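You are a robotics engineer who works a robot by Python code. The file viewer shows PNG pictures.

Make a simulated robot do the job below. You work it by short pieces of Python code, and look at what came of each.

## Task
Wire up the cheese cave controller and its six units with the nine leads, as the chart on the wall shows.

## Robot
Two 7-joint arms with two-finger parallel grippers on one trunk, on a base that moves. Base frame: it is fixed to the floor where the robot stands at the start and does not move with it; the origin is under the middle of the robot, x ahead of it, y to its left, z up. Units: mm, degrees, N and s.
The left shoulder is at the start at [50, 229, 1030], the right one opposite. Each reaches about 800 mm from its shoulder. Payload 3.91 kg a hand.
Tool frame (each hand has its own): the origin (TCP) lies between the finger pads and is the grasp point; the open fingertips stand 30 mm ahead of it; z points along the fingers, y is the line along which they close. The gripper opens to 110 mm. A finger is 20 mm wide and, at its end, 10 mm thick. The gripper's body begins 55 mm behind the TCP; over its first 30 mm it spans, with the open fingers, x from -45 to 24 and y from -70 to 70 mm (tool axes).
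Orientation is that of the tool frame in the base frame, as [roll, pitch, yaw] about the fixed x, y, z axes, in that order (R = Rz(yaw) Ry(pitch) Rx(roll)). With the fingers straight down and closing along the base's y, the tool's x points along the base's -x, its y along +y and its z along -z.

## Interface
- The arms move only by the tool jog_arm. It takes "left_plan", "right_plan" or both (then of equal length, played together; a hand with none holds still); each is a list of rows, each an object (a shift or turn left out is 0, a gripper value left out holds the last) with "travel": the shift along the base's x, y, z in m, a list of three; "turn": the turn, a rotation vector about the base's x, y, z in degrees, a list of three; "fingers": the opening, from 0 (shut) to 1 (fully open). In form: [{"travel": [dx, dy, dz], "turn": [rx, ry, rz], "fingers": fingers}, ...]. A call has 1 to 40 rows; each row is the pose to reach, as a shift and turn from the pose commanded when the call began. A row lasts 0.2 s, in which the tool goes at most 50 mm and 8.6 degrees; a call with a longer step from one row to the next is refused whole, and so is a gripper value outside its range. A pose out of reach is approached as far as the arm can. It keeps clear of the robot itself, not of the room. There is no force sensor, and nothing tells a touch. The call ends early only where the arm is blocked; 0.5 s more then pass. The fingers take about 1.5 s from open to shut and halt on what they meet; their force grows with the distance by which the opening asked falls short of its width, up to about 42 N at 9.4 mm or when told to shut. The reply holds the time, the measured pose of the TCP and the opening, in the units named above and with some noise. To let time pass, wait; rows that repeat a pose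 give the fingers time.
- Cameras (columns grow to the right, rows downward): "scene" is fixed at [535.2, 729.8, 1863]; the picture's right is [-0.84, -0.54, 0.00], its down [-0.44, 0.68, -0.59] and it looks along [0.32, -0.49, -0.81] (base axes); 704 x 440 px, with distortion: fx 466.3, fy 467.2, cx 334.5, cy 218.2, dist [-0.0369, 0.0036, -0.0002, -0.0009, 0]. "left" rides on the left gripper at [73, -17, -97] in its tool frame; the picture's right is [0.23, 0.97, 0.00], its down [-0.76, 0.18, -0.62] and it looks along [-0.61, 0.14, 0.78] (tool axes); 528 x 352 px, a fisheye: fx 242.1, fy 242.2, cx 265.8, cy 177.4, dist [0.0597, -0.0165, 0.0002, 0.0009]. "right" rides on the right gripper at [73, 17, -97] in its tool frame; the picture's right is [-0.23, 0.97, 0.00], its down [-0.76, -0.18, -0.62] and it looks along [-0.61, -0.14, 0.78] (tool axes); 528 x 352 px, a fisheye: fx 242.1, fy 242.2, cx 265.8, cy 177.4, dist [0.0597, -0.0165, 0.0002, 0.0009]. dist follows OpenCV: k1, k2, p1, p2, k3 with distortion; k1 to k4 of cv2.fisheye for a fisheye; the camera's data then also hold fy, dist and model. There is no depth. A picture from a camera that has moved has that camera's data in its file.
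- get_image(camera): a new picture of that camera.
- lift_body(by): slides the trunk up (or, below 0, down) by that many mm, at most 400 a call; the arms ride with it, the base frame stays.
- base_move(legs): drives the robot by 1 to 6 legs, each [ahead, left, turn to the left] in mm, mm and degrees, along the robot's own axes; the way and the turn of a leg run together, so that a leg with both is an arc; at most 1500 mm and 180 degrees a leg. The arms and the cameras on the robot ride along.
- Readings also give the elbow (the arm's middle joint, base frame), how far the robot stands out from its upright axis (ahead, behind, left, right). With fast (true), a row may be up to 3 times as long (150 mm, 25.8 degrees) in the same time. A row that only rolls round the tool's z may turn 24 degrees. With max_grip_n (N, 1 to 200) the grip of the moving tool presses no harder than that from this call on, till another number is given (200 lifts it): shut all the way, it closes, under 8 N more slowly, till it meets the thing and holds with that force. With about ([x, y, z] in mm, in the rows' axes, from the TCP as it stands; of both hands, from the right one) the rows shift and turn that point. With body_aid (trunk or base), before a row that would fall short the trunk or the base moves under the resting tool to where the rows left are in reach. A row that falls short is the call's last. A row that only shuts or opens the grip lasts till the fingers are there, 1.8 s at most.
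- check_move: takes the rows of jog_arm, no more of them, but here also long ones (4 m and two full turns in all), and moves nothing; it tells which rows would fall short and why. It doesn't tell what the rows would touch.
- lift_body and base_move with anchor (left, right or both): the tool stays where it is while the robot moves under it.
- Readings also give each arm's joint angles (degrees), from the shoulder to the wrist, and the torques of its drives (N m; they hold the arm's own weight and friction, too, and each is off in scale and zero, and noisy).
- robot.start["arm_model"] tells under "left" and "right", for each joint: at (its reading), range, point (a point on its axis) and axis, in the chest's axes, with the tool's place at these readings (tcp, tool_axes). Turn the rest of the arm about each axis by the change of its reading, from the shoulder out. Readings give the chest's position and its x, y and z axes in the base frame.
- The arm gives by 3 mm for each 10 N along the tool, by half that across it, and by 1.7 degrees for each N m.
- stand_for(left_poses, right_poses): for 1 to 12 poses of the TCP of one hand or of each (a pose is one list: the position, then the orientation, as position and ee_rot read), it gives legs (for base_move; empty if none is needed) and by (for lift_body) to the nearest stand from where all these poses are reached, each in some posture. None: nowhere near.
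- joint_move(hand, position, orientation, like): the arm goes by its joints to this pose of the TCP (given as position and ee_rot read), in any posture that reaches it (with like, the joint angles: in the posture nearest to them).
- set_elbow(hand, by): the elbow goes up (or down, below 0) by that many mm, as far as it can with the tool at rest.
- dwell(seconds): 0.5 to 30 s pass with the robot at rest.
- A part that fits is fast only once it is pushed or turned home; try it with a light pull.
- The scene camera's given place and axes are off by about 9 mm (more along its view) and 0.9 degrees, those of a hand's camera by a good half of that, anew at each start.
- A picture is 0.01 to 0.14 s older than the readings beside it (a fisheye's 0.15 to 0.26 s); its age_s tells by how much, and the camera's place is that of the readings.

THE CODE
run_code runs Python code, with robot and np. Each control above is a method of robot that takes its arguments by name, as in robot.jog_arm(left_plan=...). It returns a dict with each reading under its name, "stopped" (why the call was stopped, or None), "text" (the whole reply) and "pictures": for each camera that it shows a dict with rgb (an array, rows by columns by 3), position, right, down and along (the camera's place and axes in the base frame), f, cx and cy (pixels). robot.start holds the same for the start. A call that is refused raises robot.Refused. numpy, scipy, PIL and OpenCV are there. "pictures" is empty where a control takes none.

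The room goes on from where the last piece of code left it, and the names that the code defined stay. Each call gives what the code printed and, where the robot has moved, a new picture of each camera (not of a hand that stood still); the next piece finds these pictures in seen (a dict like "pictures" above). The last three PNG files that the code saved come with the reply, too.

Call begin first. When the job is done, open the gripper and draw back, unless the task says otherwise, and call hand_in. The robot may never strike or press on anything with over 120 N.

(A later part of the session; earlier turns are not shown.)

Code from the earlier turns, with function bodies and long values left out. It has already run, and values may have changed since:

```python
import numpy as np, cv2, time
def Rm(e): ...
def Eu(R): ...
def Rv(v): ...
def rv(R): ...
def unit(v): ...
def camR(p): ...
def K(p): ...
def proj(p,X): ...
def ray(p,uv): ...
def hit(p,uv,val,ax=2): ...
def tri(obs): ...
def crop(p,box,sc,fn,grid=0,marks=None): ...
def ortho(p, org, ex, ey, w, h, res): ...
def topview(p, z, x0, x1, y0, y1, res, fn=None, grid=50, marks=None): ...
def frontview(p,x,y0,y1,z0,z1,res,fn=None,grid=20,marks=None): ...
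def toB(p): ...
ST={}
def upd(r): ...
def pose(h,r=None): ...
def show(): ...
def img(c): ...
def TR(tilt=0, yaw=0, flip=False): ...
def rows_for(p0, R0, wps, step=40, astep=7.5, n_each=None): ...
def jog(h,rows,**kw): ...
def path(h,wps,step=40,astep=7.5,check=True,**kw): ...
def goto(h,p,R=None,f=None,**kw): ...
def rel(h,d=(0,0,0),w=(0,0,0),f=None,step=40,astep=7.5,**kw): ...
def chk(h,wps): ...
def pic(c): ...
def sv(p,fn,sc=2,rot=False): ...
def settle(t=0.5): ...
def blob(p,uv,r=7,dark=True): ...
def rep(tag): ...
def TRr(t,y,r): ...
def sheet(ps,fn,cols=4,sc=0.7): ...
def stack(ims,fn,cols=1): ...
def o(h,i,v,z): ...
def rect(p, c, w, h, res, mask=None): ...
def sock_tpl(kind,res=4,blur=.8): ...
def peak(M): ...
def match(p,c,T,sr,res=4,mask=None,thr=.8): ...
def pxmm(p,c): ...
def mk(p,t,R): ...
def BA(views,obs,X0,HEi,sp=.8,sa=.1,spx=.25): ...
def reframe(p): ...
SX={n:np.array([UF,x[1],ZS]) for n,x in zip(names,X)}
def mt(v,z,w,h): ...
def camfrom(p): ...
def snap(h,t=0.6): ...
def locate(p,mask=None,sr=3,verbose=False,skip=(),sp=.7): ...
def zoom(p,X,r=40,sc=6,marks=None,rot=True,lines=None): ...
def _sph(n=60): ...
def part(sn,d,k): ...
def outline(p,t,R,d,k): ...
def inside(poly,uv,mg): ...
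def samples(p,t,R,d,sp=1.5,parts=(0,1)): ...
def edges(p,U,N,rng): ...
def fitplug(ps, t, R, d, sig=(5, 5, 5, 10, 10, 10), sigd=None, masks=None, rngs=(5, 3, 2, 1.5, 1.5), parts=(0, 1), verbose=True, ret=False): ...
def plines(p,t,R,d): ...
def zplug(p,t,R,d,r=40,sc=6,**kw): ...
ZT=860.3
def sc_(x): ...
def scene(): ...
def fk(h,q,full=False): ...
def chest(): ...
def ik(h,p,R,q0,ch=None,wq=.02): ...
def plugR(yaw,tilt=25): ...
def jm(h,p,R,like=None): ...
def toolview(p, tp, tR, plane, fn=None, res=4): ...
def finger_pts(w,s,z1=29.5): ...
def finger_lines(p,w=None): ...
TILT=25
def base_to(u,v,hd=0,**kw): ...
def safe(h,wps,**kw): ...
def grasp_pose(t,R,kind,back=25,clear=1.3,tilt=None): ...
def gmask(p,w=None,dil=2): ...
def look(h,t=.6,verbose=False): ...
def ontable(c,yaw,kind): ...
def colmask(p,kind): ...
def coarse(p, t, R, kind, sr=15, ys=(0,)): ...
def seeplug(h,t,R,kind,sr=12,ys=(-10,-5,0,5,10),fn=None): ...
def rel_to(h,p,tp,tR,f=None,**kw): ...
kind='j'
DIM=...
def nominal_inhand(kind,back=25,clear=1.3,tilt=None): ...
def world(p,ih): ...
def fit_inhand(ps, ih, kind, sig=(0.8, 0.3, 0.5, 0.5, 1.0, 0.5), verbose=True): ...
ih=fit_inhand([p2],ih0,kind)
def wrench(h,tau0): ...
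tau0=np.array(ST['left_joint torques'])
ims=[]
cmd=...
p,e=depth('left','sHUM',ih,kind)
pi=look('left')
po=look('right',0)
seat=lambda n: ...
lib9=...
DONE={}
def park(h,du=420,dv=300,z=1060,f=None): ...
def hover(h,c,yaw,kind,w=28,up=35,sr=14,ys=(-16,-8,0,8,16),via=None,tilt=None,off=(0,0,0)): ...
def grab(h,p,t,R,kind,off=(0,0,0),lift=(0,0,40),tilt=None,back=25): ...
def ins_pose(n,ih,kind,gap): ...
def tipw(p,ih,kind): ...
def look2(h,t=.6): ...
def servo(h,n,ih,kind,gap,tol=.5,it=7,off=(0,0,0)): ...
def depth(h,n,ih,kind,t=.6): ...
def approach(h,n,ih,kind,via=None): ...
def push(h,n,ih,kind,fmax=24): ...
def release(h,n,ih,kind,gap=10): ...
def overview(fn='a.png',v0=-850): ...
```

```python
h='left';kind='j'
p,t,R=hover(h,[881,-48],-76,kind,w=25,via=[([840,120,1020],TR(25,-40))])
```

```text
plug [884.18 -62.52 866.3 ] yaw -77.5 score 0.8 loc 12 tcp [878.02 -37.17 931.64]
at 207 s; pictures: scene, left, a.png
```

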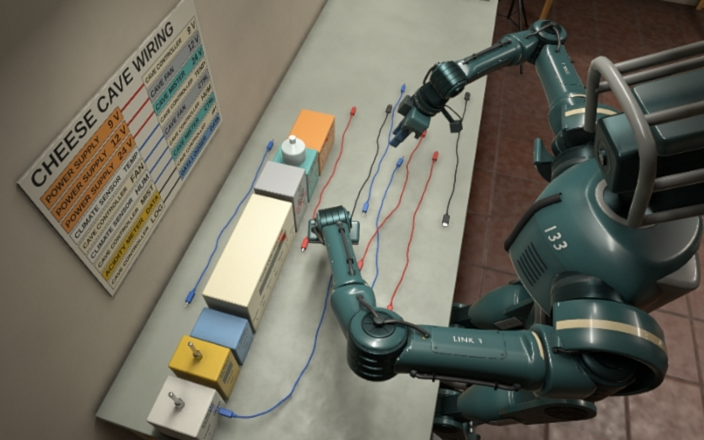

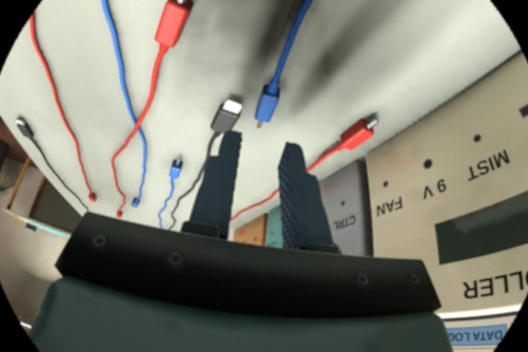

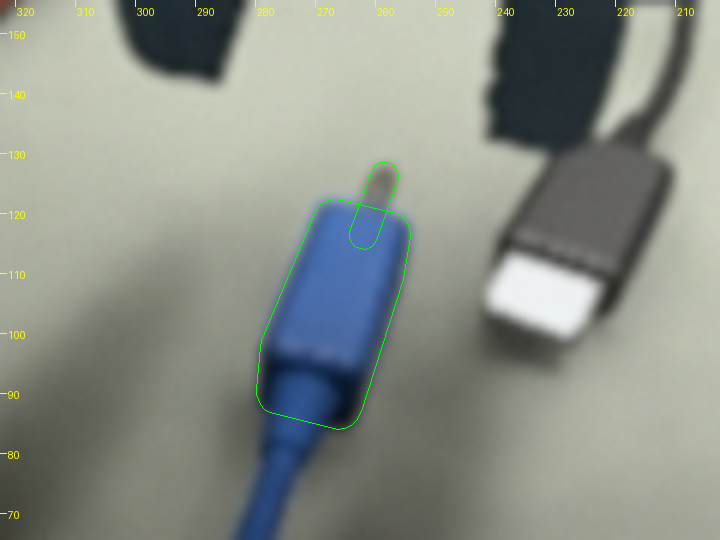

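```python
ih=grab(h,p,t,R,kind,lift=(0,8,40))
ih2=approach(h,'cHUM',ih,kind,via=[([880,80,965],TR(25,-45))])
show()
```

```text
plug [884.41 -61.89 866.29] yaw -77.1 score 0.77 loc 5 tcp [878.91 -32.72 897.16]
plug [884.58 -62.03 866.29] yaw -76.8 score 0.0 loc 5 tcp [878.37 -34.31 893.22]
residual [ 0.   -0.28 -0.66] turn 0.5
opening 10.8
in hand shift [0.75 0.11 0.33] turn [-0.04  0.94 -0.08]
in hand shift [0.05 0.01 0.15] turn [ 0.    0.02 -0.03]
left [925.32 195.9  927.6 ] [179.8   26.1  179.97] open 10.8 q [99.3, 35.3, -121.9, 94.9, 68.3, -51.2, 70.7] elb [ 674.56  405.33 1231.6 ]
right [ 785.24 -291.79 1061.4 ] [ 179.7    25.   -179.73] open 27.9 q [102.1, 77.5, -96.0, 129.7, 75.8, -77.5, 54.3] elb [ 507.09 -519.94 1216.4 ]
base [367.62   6.  ] 0.57 chest [ 365.71    5.51 1199.5 ] out [584.0, 295.0, 468.0, 590.0] t 217.1
at 217 s; pictures: scene, left, b.png, c.png
```

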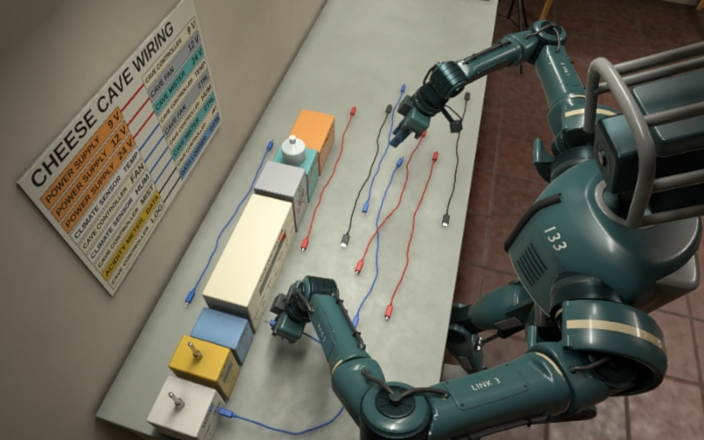

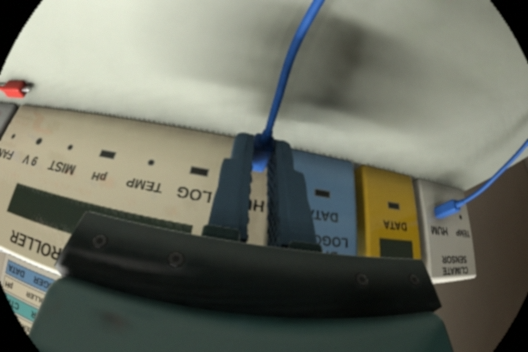

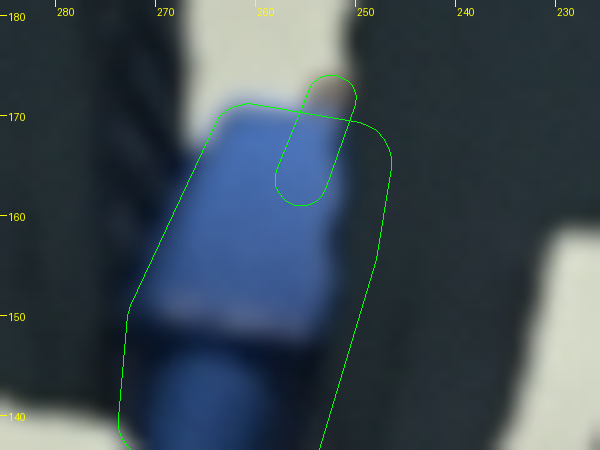

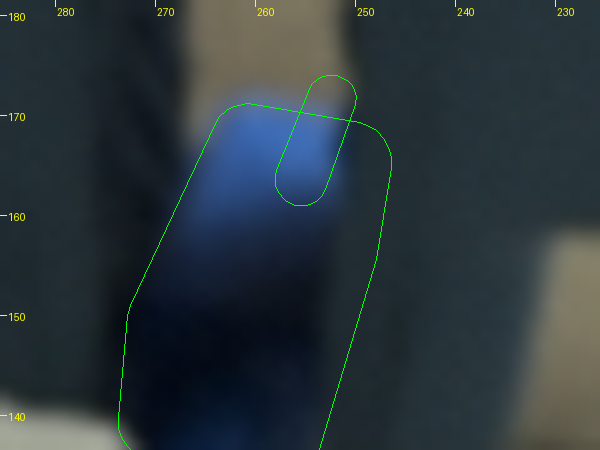

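```python
n='cHUM'
home,e=push(h,n,ih2,kind); print(home,e)
if home: release(h,n,ih2,kind)
```

```text
servo [13.32 -0.3  -1.57] [0.   0.15 0.14] n 23
 servo [ 0.37 -0.63  0.36] [-0.01  0.06  0.13] n 23
 servo [0.11 0.36 0.44] [-0.01 -0.01  0.13] n 23
 servo [0.1  0.31 0.4 ] [-0.01 -0.01  0.13] n 23
 servo [ 0.01  0.28 -0.58] [-0.01  0.14  0.13] n 24
 servo [ 0.05  0.31 -0.53] [-0.02  0.14  0.11] n 23
 servo [-0.63 -1.01  0.63] [-0.01  0.14  0.13] n 23
 cmd 2.6 tip [ 1.53  0.3  -0.16] n 24 F [-0.11  0.65  0.55]
 cmd 5.6 tip [ 4.21  0.01 -0.4 ] n 23 F [ 3.61  0.95 -1.44]
 cmd 8.6 tip [ 7.45  0.01 -0.37] n 21 F [ 4.11  2.29 -1.59]
 cmd 11.6 tip [ 8.72 -0.03 -0.36] n 22 F [ 7.39  1.07 -1.9 ]
 cmd 14.6 tip [ 9.78 -0.02 -0.37] n 20 F [10.93  1.68 -1.14]
 cmd 17.6 tip [13.29 -0.04 -0.34] n 21 F [ 9.69  1.24 -1.09]
 cmd 19.6 tip [14.5  -0.06 -0.33] n 21 F [10.59  0.43  0.17]
 cmd 21.6 tip [14.57 -0.07 -0.37] n 21 F [14.62  0.5  -3.18]
True [14.57 -0.07 -0.37]
 pull test: moved -0.07 F [-3.34  1.58  0.1 ]
 seated cHUM [-0.02  0.09 -0.07] [ 3.45  0.31 -0.42]
at 240 s; pictures: scene, left, a.png
```

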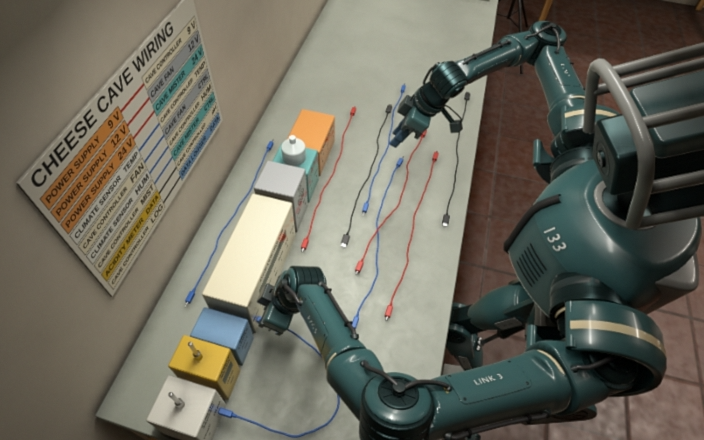

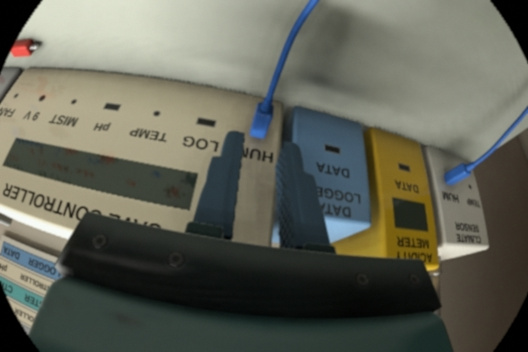

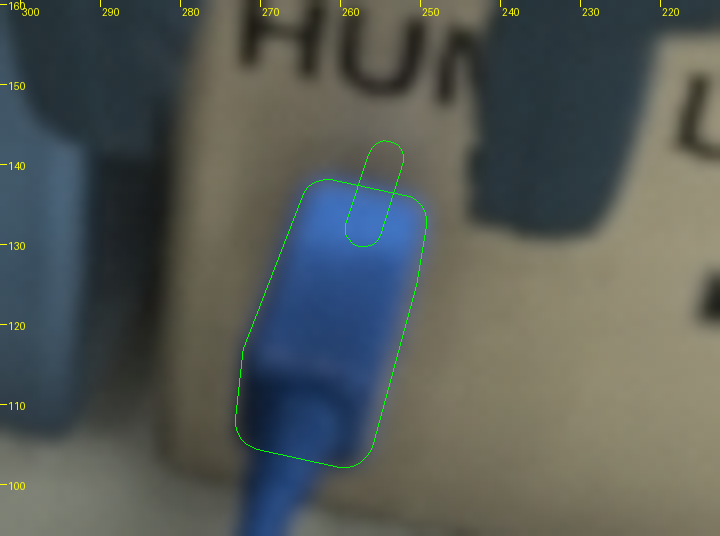

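```python
lib9=lib9.replace("ih=fit_inhand([p2],ih0,kind);","ih=fit_inhand([p2],ih0,kind,sig=(.35,.2,.3,.2,.4,.2));").replace("tol=.5,it=7","tol=.65,it=7").replace("sig=(.3,.1,.3,.2,1.,.2))","sig=(.15,.1,.15,.1,.3,.1))").replace("DONE={}\n","")
exec(lib9); open('lib9.py','w').write(lib9)
park('left'); base_to(365,-190)
h='left';kind='u'
p,t,R=hover(h,[861.5,-82],90,kind,w=32,via=[([850,30,1040],TR(25,45))]); show()
```

```text
chest [ 365.49 -188.46 1199.9 ]
plug [860.54 -68.04 864.69] yaw 90.0 score 0.81 loc 5 tcp [862.83 -96.91 927.47]
left [863.22 -96.18 926.2 ] [-179.9    24.8   -89.93] open 31.4 q [95.9, 6.2, -118.0, 74.8, 93.0, -88.0, 156.0] elb [ 725.95   62.71 1219.9 ]
right [ 785.2  -485.49 1061.4 ] [ 179.7    25.   -179.83] open 27.9 q [102.1, 77.5, -95.4, 129.6, 76.2, -77.9, 54.1] elb [ 508.69 -714.12 1214.  ]
base [ 366.73 -188.51] 0.77 chest [ 365.34 -188.62 1197.  ] out [554.0, 295.0, 315.0, 590.0] t 248.9
at 249 s; pictures: scene, right, left, a.png
```

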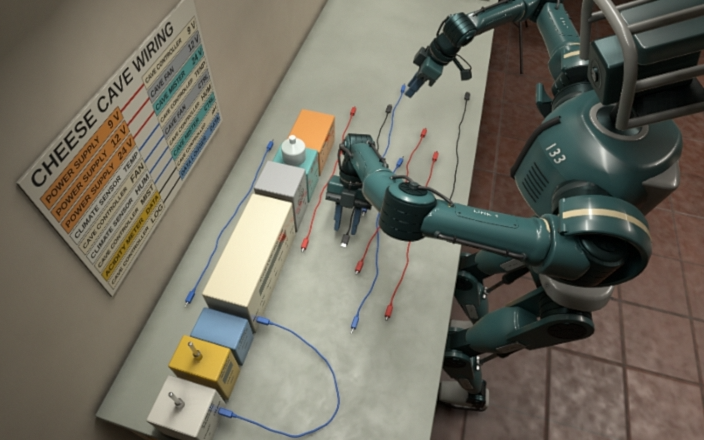

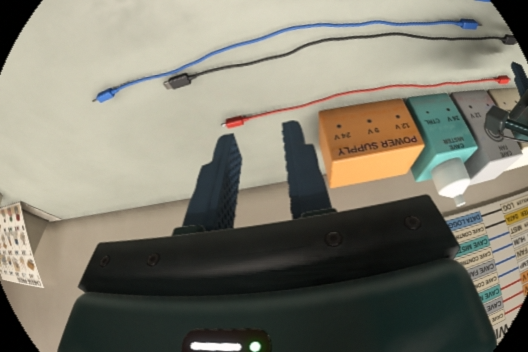

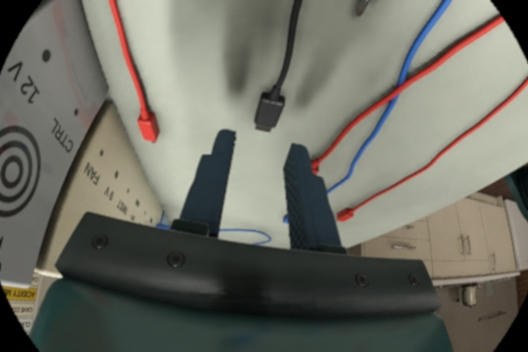

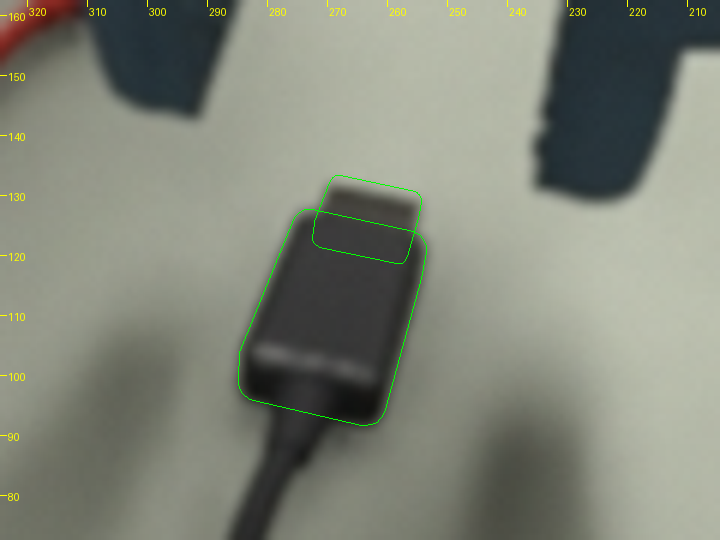

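```python
def grasp_pose(t,R,kind,back=25,clear=None,tilt=None):
    tilt=TILT if tilt is None else tilt
    clear=(0.6 if kind=='u' else 1.2) if clear is None else clear
    yaw=np.degrees(np.arctan2(R[1,0],R[0,0])); Rt=TR(tilt,yaw); Rz=Rv([0,0,yaw])
    C=np.array([t[0],t[1],ZT+clear])+Rz@[-back,0,0]
    return C-Rt@[10,0,29.5],Rt
ih=grab(h,p,t,R,kind)
n='aDATA'
ih2=approach(h,n,ih,kind,via=[([875,60,975],TR(25,80)),([885,260,985],TR(25,45))])
show()
```

```text
plug [860.88 -67.79 864.69] yaw 90.2 score 0.8 loc 4 tcp [858.35 -96.83 898.81]
plug [860.65 -67.71 864.69] yaw 90.3 score 0.0 loc 4 tcp [861.04 -96.07 892.16]
residual [-0.04  0.25 -0.3 ] turn 0.4
opening 15.6
in hand shift [ 0.07 -0.18 -0.1 ] turn [-0.02  0.08  0.02]
in hand shift [-0.02  0.05 -0.  ] turn [-0.    0.01 -0.02]
left [932.12 330.88 927.6 ] [-180.     25.3  -179.73] open 15.9 q [94.0, 62.8, -116.5, 66.0, 101.6, -44.6, 0.0] elb [ 565.23  309.88 1199.6 ]
right [ 785.2  -485.49 1061.4 ] [ 179.7    25.   -179.83] open 27.9 q [102.1, 77.5, -95.2, 129.6, 76.3, -78.0, 54.1] elb [ 507.88 -712.95 1214.4 ]
base [ 366.73 -188.51] 0.77 chest [ 366.83 -188.53 1196.7 ] out [595.0, 295.0, 569.0, 590.0] t 260.8
at 261 s; pictures: scene, left, b.png, c.png
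```

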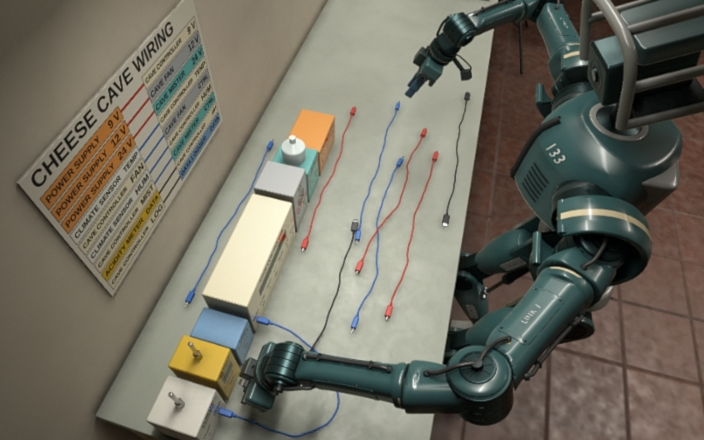

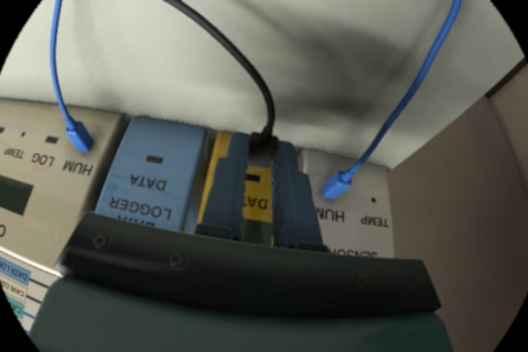

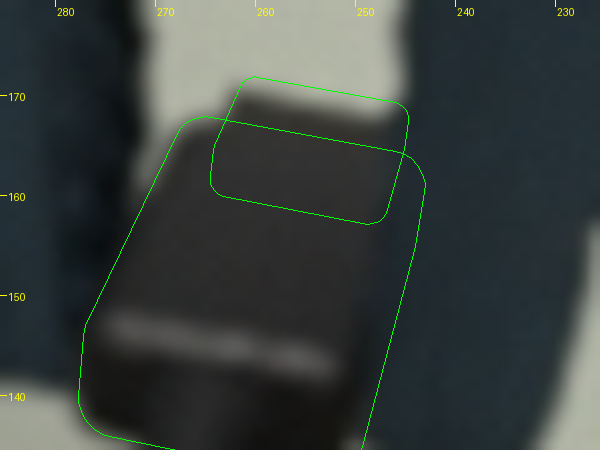

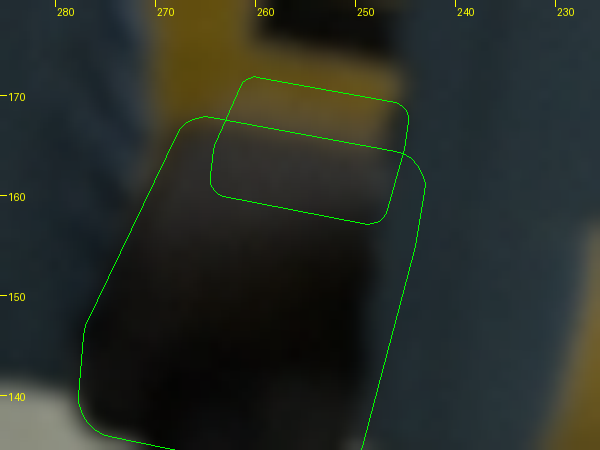

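```python
home,e=push(h,n,ih2,kind); print(home,e)
if home: release(h,n,ih2,kind)
```

```text
servo [11.87  0.88 -0.37] [ 0.13  0.1  -0.14] n 14
 servo [ 0.05  0.29 -0.08] [ 0.13  0.08 -0.12] n 13
 cmd 1.9 tip [ 1.8   0.28 -0.06] n 13 F [ 0.68 -0.87  0.54]
 cmd 4.9 tip [ 3.31 -0.1  -0.09] n 13 F [ 3.26 -0.74 -0.19]
 cmd 7.9 tip [ 4.76 -0.16 -0.11] n 13 F [ 6.76 -0.07 -1.2 ]
 cmd 10.9 tip [ 6.08  0.02 -0.12] n 12 F [11.04  0.4  -1.92]
 cmd 13.9 tip [ 9.46 -0.03 -0.13] n 12 F [ 9.8  -0.15 -0.9 ]
 cmd 15.9 tip [10.57 -0.04 -0.16] n 12 F [11.3   0.52 -1.47]
 cmd 17.9 tip [10.54 -0.05 -0.2 ] n 12 F [17.14  1.78 -2.69]
True [10.54 -0.05 -0.2 ]
 pull test: moved 0.03 F [-5.85 -0.18  1.69]
 seated aDATA [ 0.89  0.2  -0.02] [ 2.24 -0.16 -0.04]
at 278 s; pictures: scene, left, a.png
```

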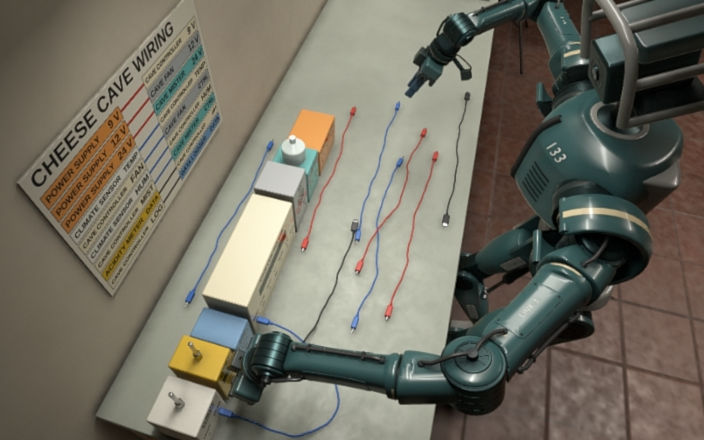

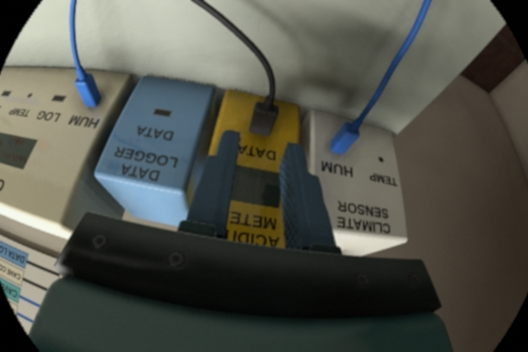

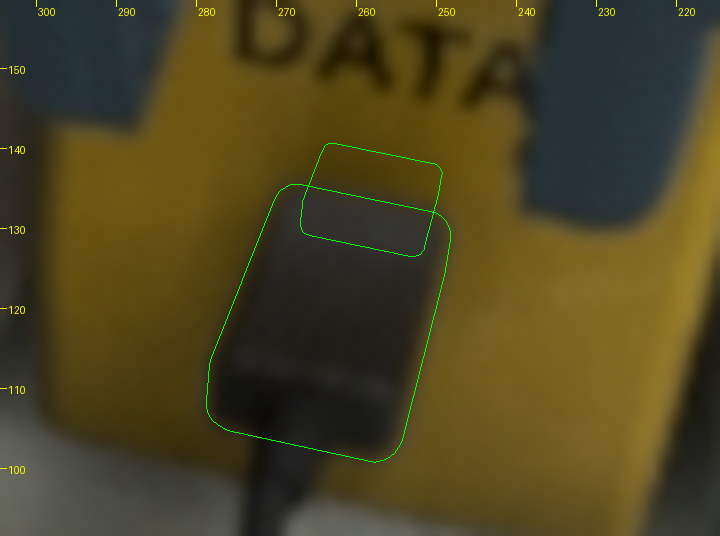

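```python
safe(h,[([900,330,1010],None),([850,60,1020],TR(25,-50)),([835,-60,960],TR(20,-90))])
p=look(h); sc=overview('b.png')
stack([topview(p,865,760,920,-200,0,4,grid=20),zoom(p,[835,-115,865],66,6)],'a.png',2)
```

```text
at 282 s; pictures: scene, left, b.png, a.png
```

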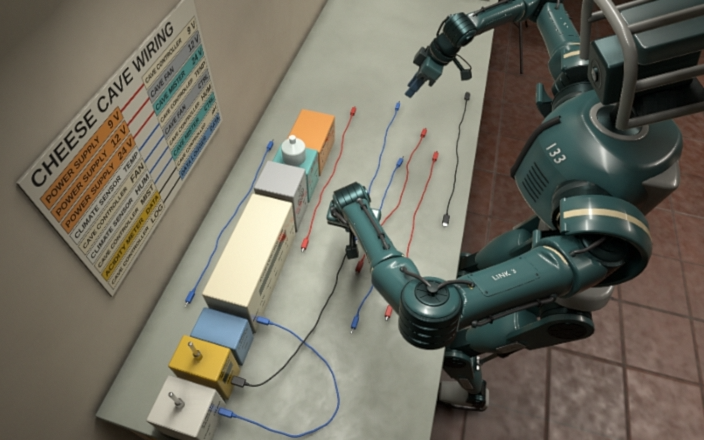

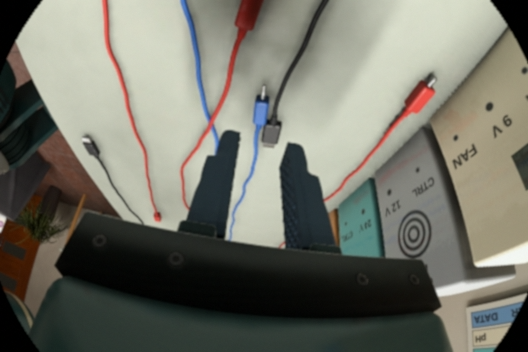

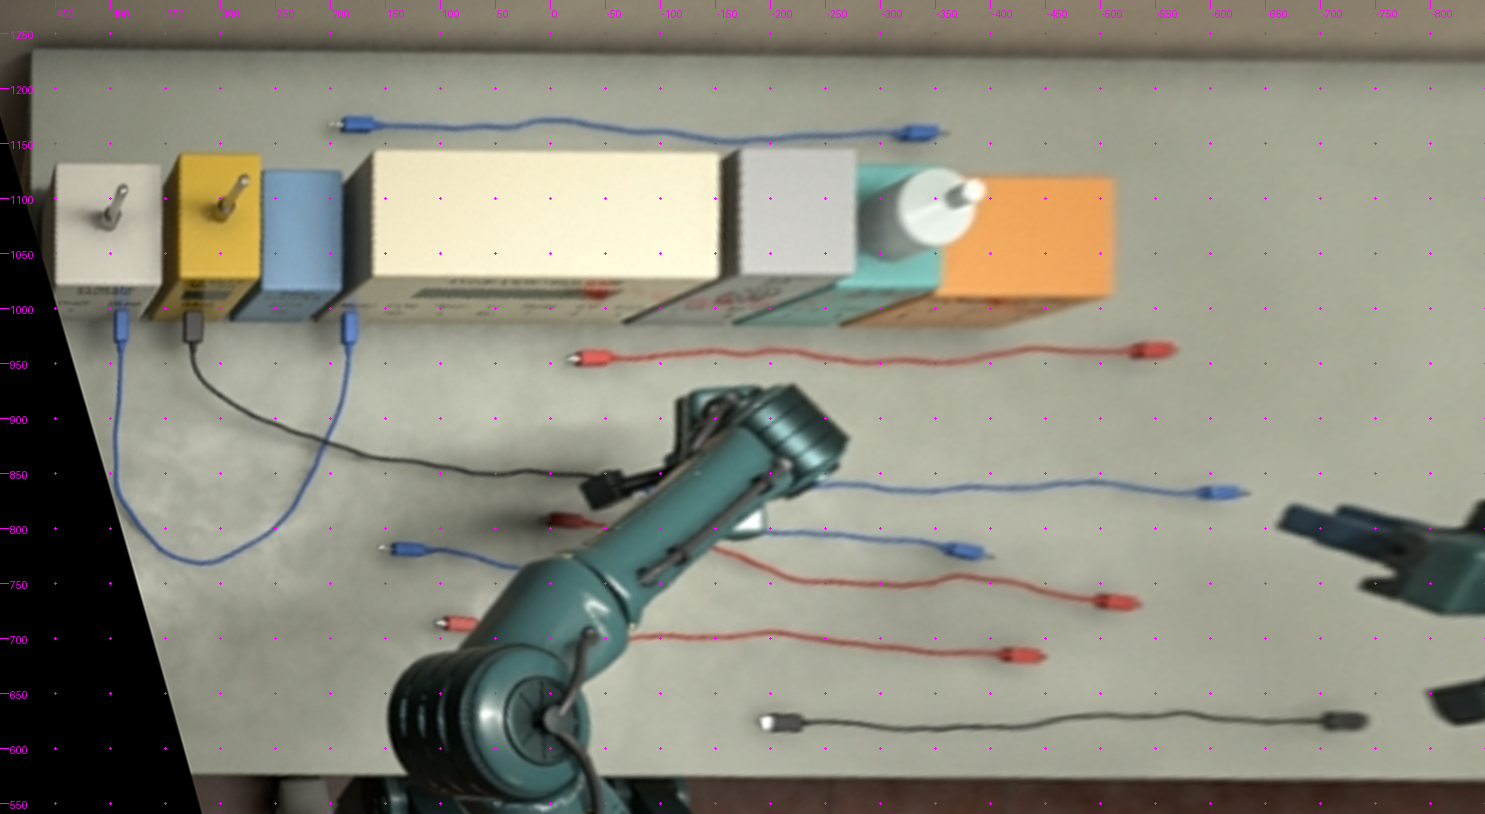

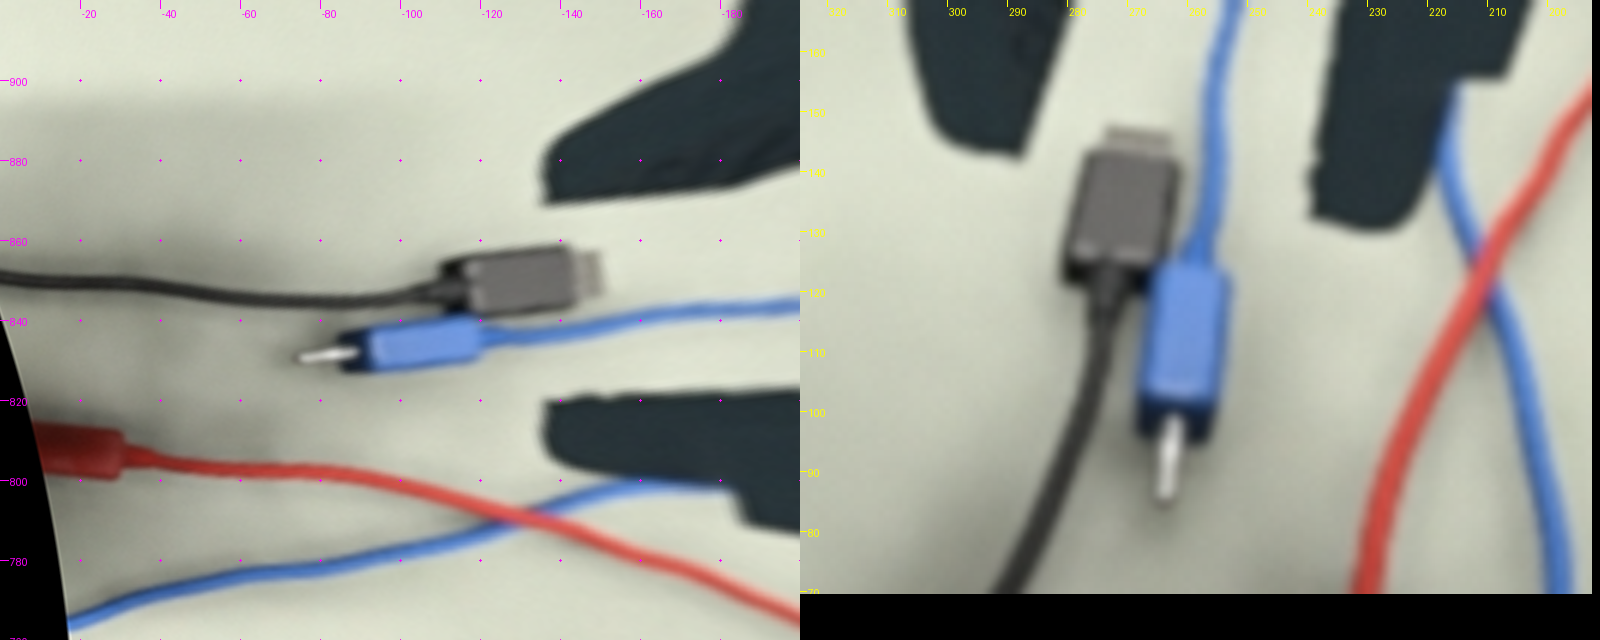

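```python
def pinch_hover(h,c,yaw,w=16,up=14,tilt=0):
    Rt=TR(tilt,yaw); gp=np.array([c[0],c[1],ZT+.4])-Rt@[10 if tilt>0 else 0,0,29.5]
    safe(h,[(gp+[0,0,70],Rt,w/110),(gp+[0,0,up],Rt)],step=25); p=look(h); return p,gp,Rt
p,gp,Rt=pinch_hover(h,[847,-50],-94,w=15)
print(p['tp'],p['n']); topview(p,862,800,900,-160,0,6,'a.png',grid=10,marks=[gp])
```

```text
[851.86 -49.42 904.1 ] 5
at 284 s; pictures: scene, left, a.png
```

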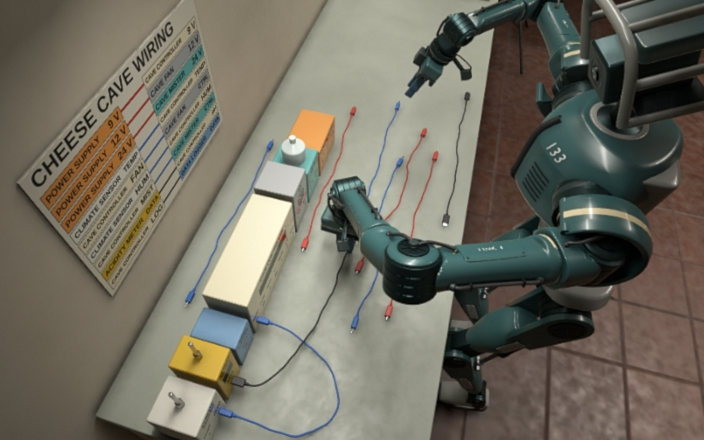

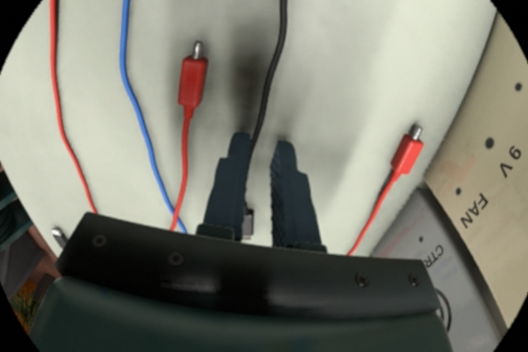

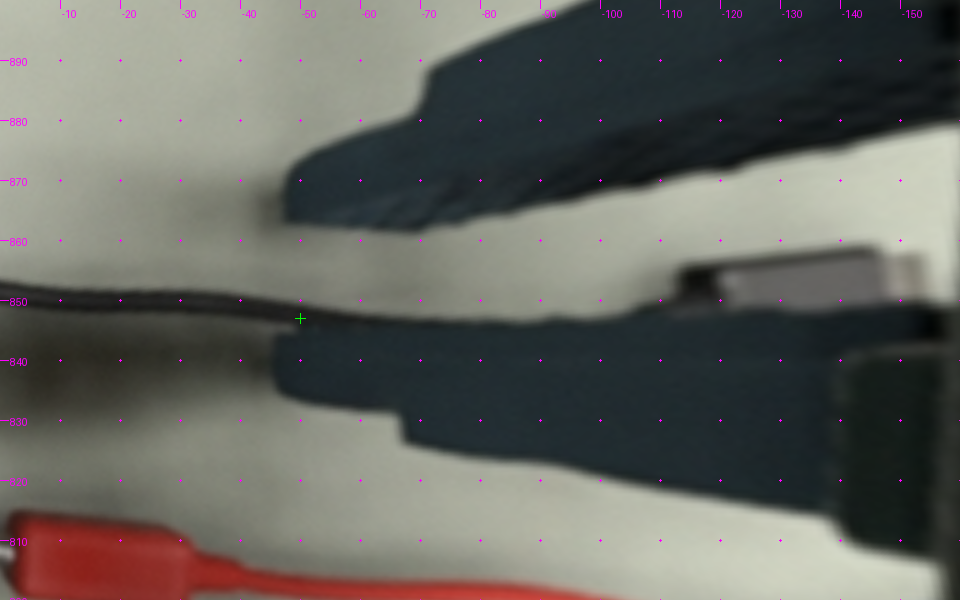

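```python
rel_to(h,p,gp+[.5,0,5],Rt,step=8); p=look(h); rel_to(h,p,gp+[.5,0,0],Rt,step=4); p=look(h); print(p['tp']-gp,p['n'])
rel(h,f=0); settle(); print(ST[h+'_opening'])
rel(h,(12,-4,8),step=6); rel(h,(36,4,0),(0,0,6),step=10); rel(h,(0,0,-6),step=4); rel(h,f=16/110); settle(); rel(h,(0,0,40),step=15)
goto(h,[885,-70,960],TR(20,-90)); p=look(h)
topview(p,865,780,940,-200,0,4,'a.png',grid=20)
```

```text
[-0.66 -0.8   0.6 ] 4
2.0
at 294 s; pictures: scene, left, a.png
```

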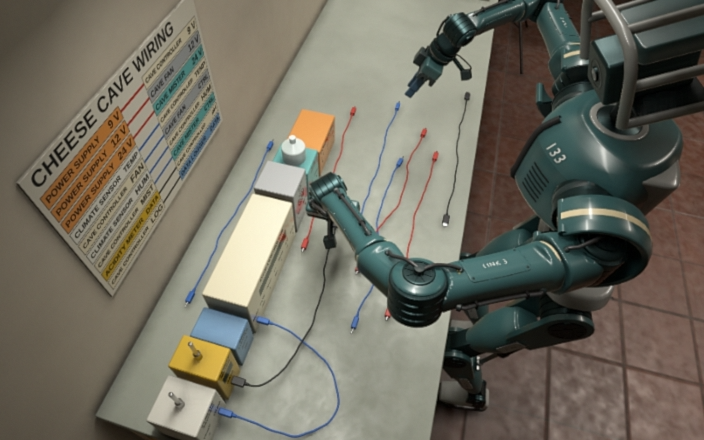

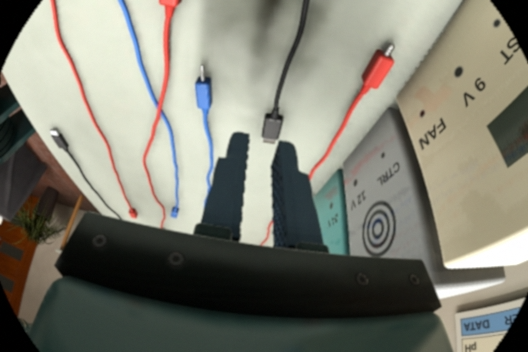

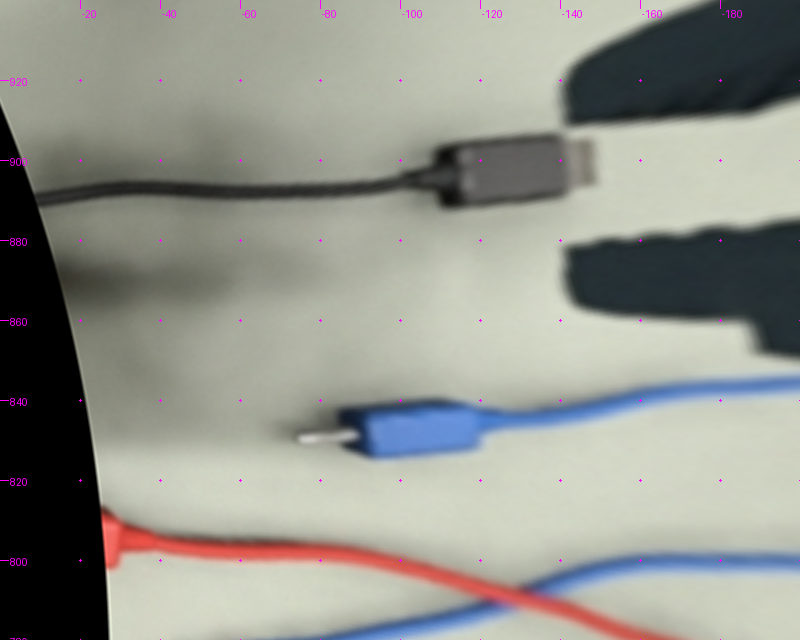

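```python
kind='u'
p,t,R=hover(h,[897,-124],-83,kind,w=32,ys=(-8,0,8))
ih=grab(h,p,t,R,kind,lift=(0,8,40))
n='cPH'
ih2=approach(h,n,ih,kind,via=[([890,0,965],TR(25,-45))])
```

```text
plug [ 898.52 -139.56  864.69] yaw -84.3 score 0.84 loc 9 tcp [ 895.73 -108.71  926.27]
plug [ 898.64 -139.39  864.69] yaw -84.3 score 0.82 loc 6 tcp [ 894.19 -112.47  900.13]
plug [ 898.94 -139.69  864.69] yaw -84.1 score 0.0 loc 4 tcp [ 897.27 -111.38  891.97]
residual [-0.08 -1.25 -0.11] turn 0.1
opening 15.7
in hand shift [ 0.02 -0.15 -0.09] turn [-0.01 -0.06  0.06]
in hand shift [-0.03  0.02 -0.04] turn [-0.   -0.02 -0.01]
at 306 s; pictures: scene, left, a.png, b.png, c.png
```

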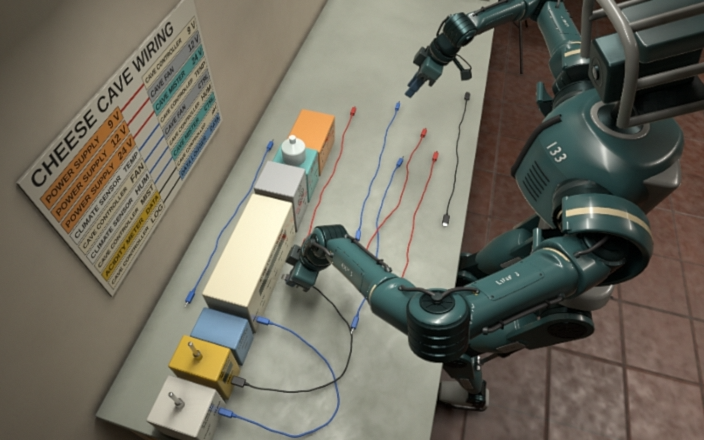

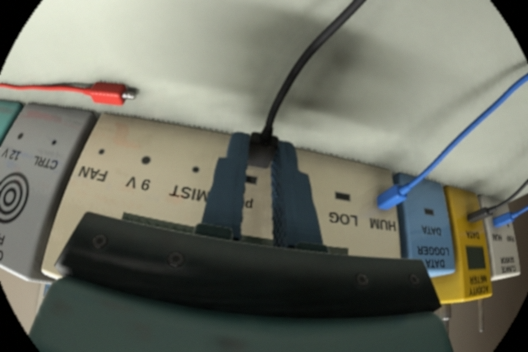

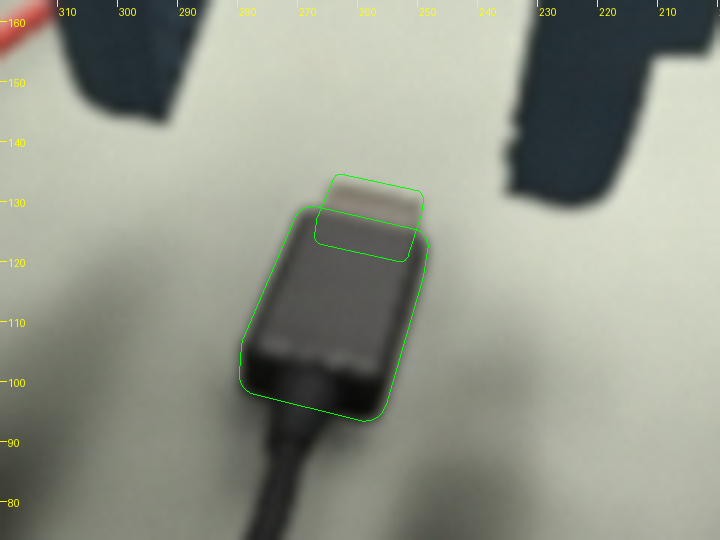

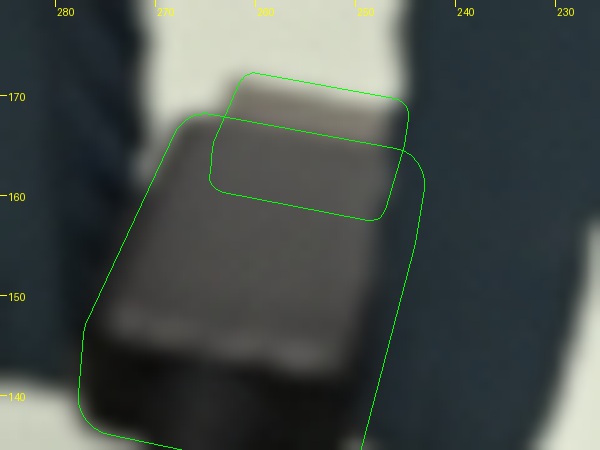

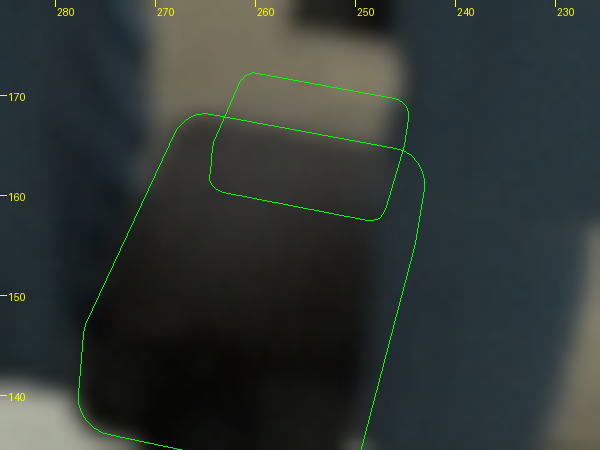

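```python
home,e=push(h,n,ih2,kind); print(home,e)
if home and release(h,n,ih2,kind):
    park(h,dv=420); overview('b.png')
```

```text
servo [11.29 -2.    1.34] [ 0.09 -0.07 -0.05] n 20
 servo [-0.55  1.19  0.03] [ 0.09 -0.09 -0.03] n 21
 servo [-0.25  0.14  0.07] [ 0.09 -0.07 -0.05] n 21
 cmd 2.3 tip [ 2.03  0.52 -0.42] n 21 F [0.69 1.23 3.18]
 cmd 5.3 tip [ 3.6   0.44 -0.46] n 21 F [4.07 2.05 2.99]
 cmd 8.3 tip [ 5.16  0.12 -0.46] n 21 F [7.15 3.89 2.42]
 cmd 11.3 tip [ 6.52  0.09 -0.5 ] n 21 F [11.86  2.72  1.75]
 cmd 14.3 tip [10.47  0.04 -0.52] n 22 F [9.1  1.33 2.26]
 cmd 16.3 tip [10.47  0.06 -0.54] n 22 F [13.24  2.11  1.32]
 cmd 18.3 tip [10.5   0.07 -0.58] n 22 F [18.04  1.81  0.71]
True [10.5   0.07 -0.58]
 pull test: moved 0.02 F [-2.66  0.72  0.1 ]
 seated cPH [ 0.62  0.23 -0.06] [ 0.65 -0.23 -0.22]
at 325 s; pictures: scene, left, a.png, b.png
```

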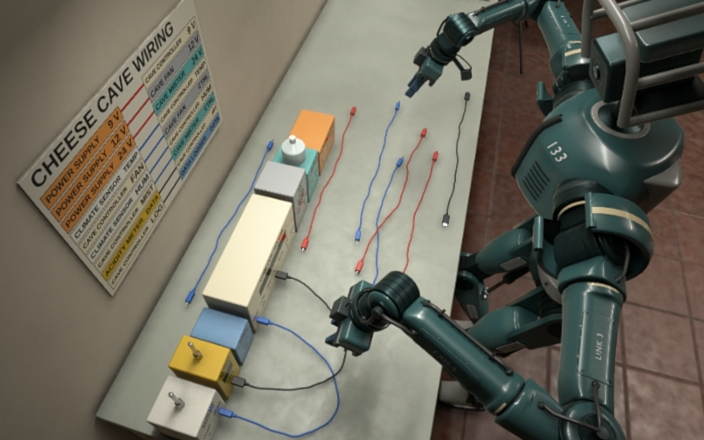

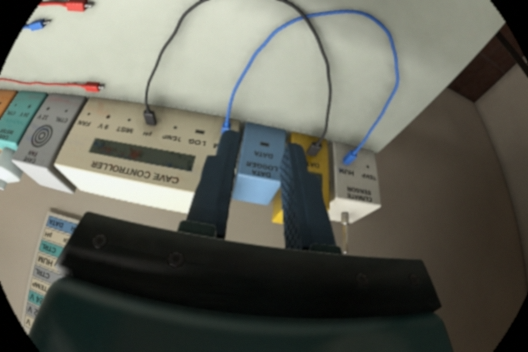

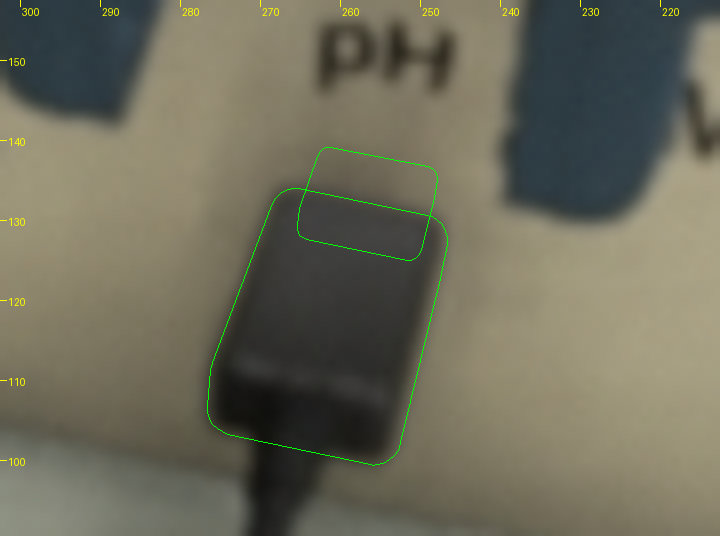

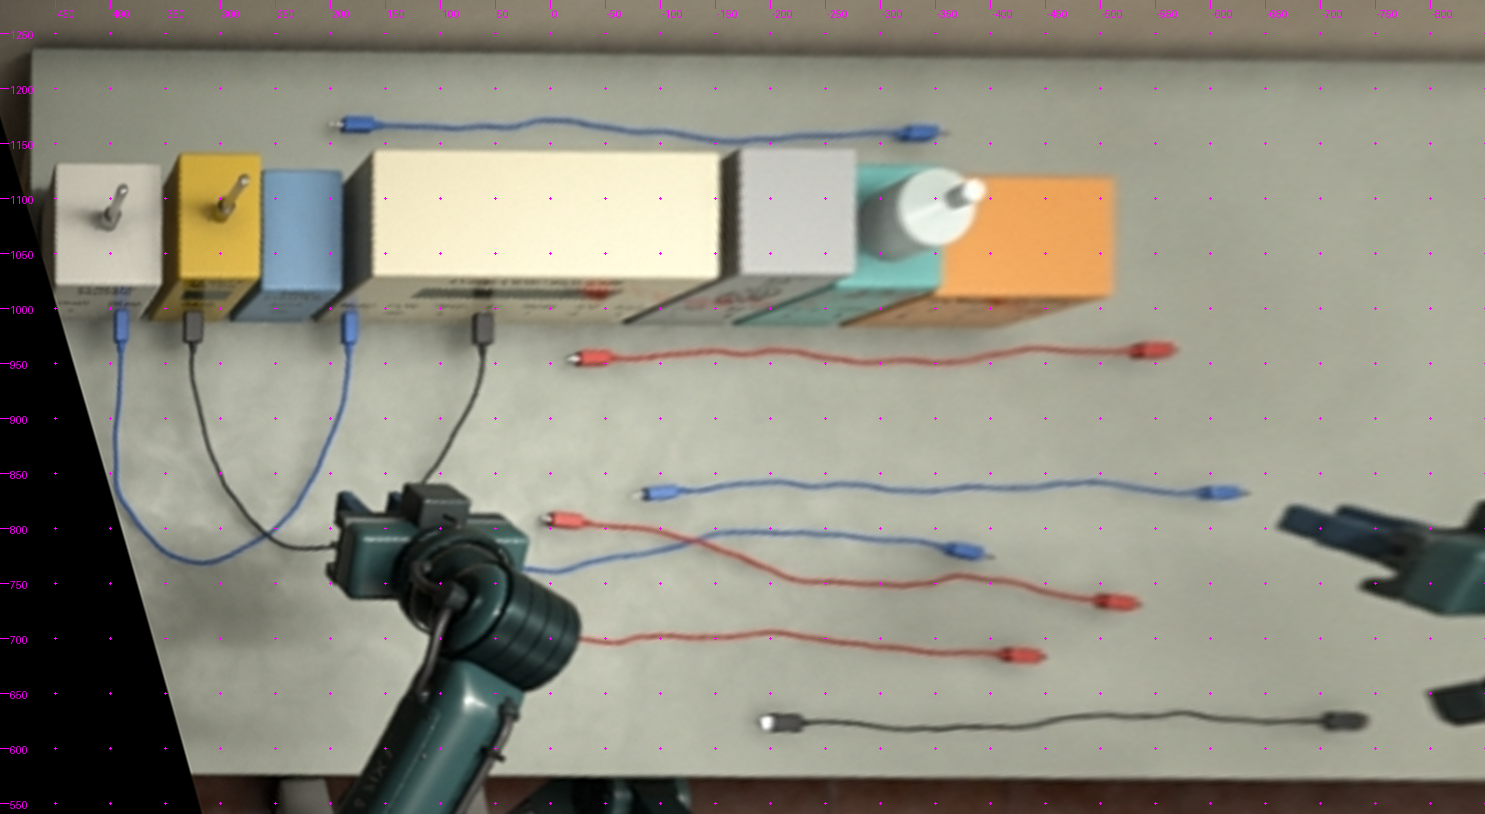

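```python
kind='j'
base_to(365,-230)
p,t,R=hover(h,[833,-99],94,kind,w=26,via=[([830,30,1040],TR(25,45))],ys=(-8,0,8))
ih=grab(h,p,t,R,kind)
safe(h,[([890,-20,975],TR(25,80)),([895,100,985],TR(25,60))],step=25)
base_to(365,-10)
n='sTEMP'
ih2=approach(h,n,ih,kind,via=[([895,420,985],TR(25,20))])
```

```text
chest [ 365.87 -228.67 1202.8 ]
plug [831.71 -87.05 866.3 ] yaw 95.6 score 0.84 loc 6 tcp [ 832.98 -113.12  926.88]
plug [830.9  -87.78 866.29] yaw 95.7 score 0.83 loc 4 tcp [ 832.62 -116.33  900.3 ]
plug [831.18 -87.64 866.29] yaw 95.8 score 0.0 loc 4 tcp [ 835.18 -115.5   892.14]
residual [-0.28  1.18  0.33] turn 0.4
opening 10.7
in hand shift [0.08 0.01 0.04] turn [-0.    0.08 -0.01]
chest [ 365.12   -8.69 1202.9 ]
in hand shift [-0.01 -0.01 -0.02] turn [ 0.    0.   -0.01]
at 345 s; pictures: scene, right, left, a.png, b.png, c.png
```

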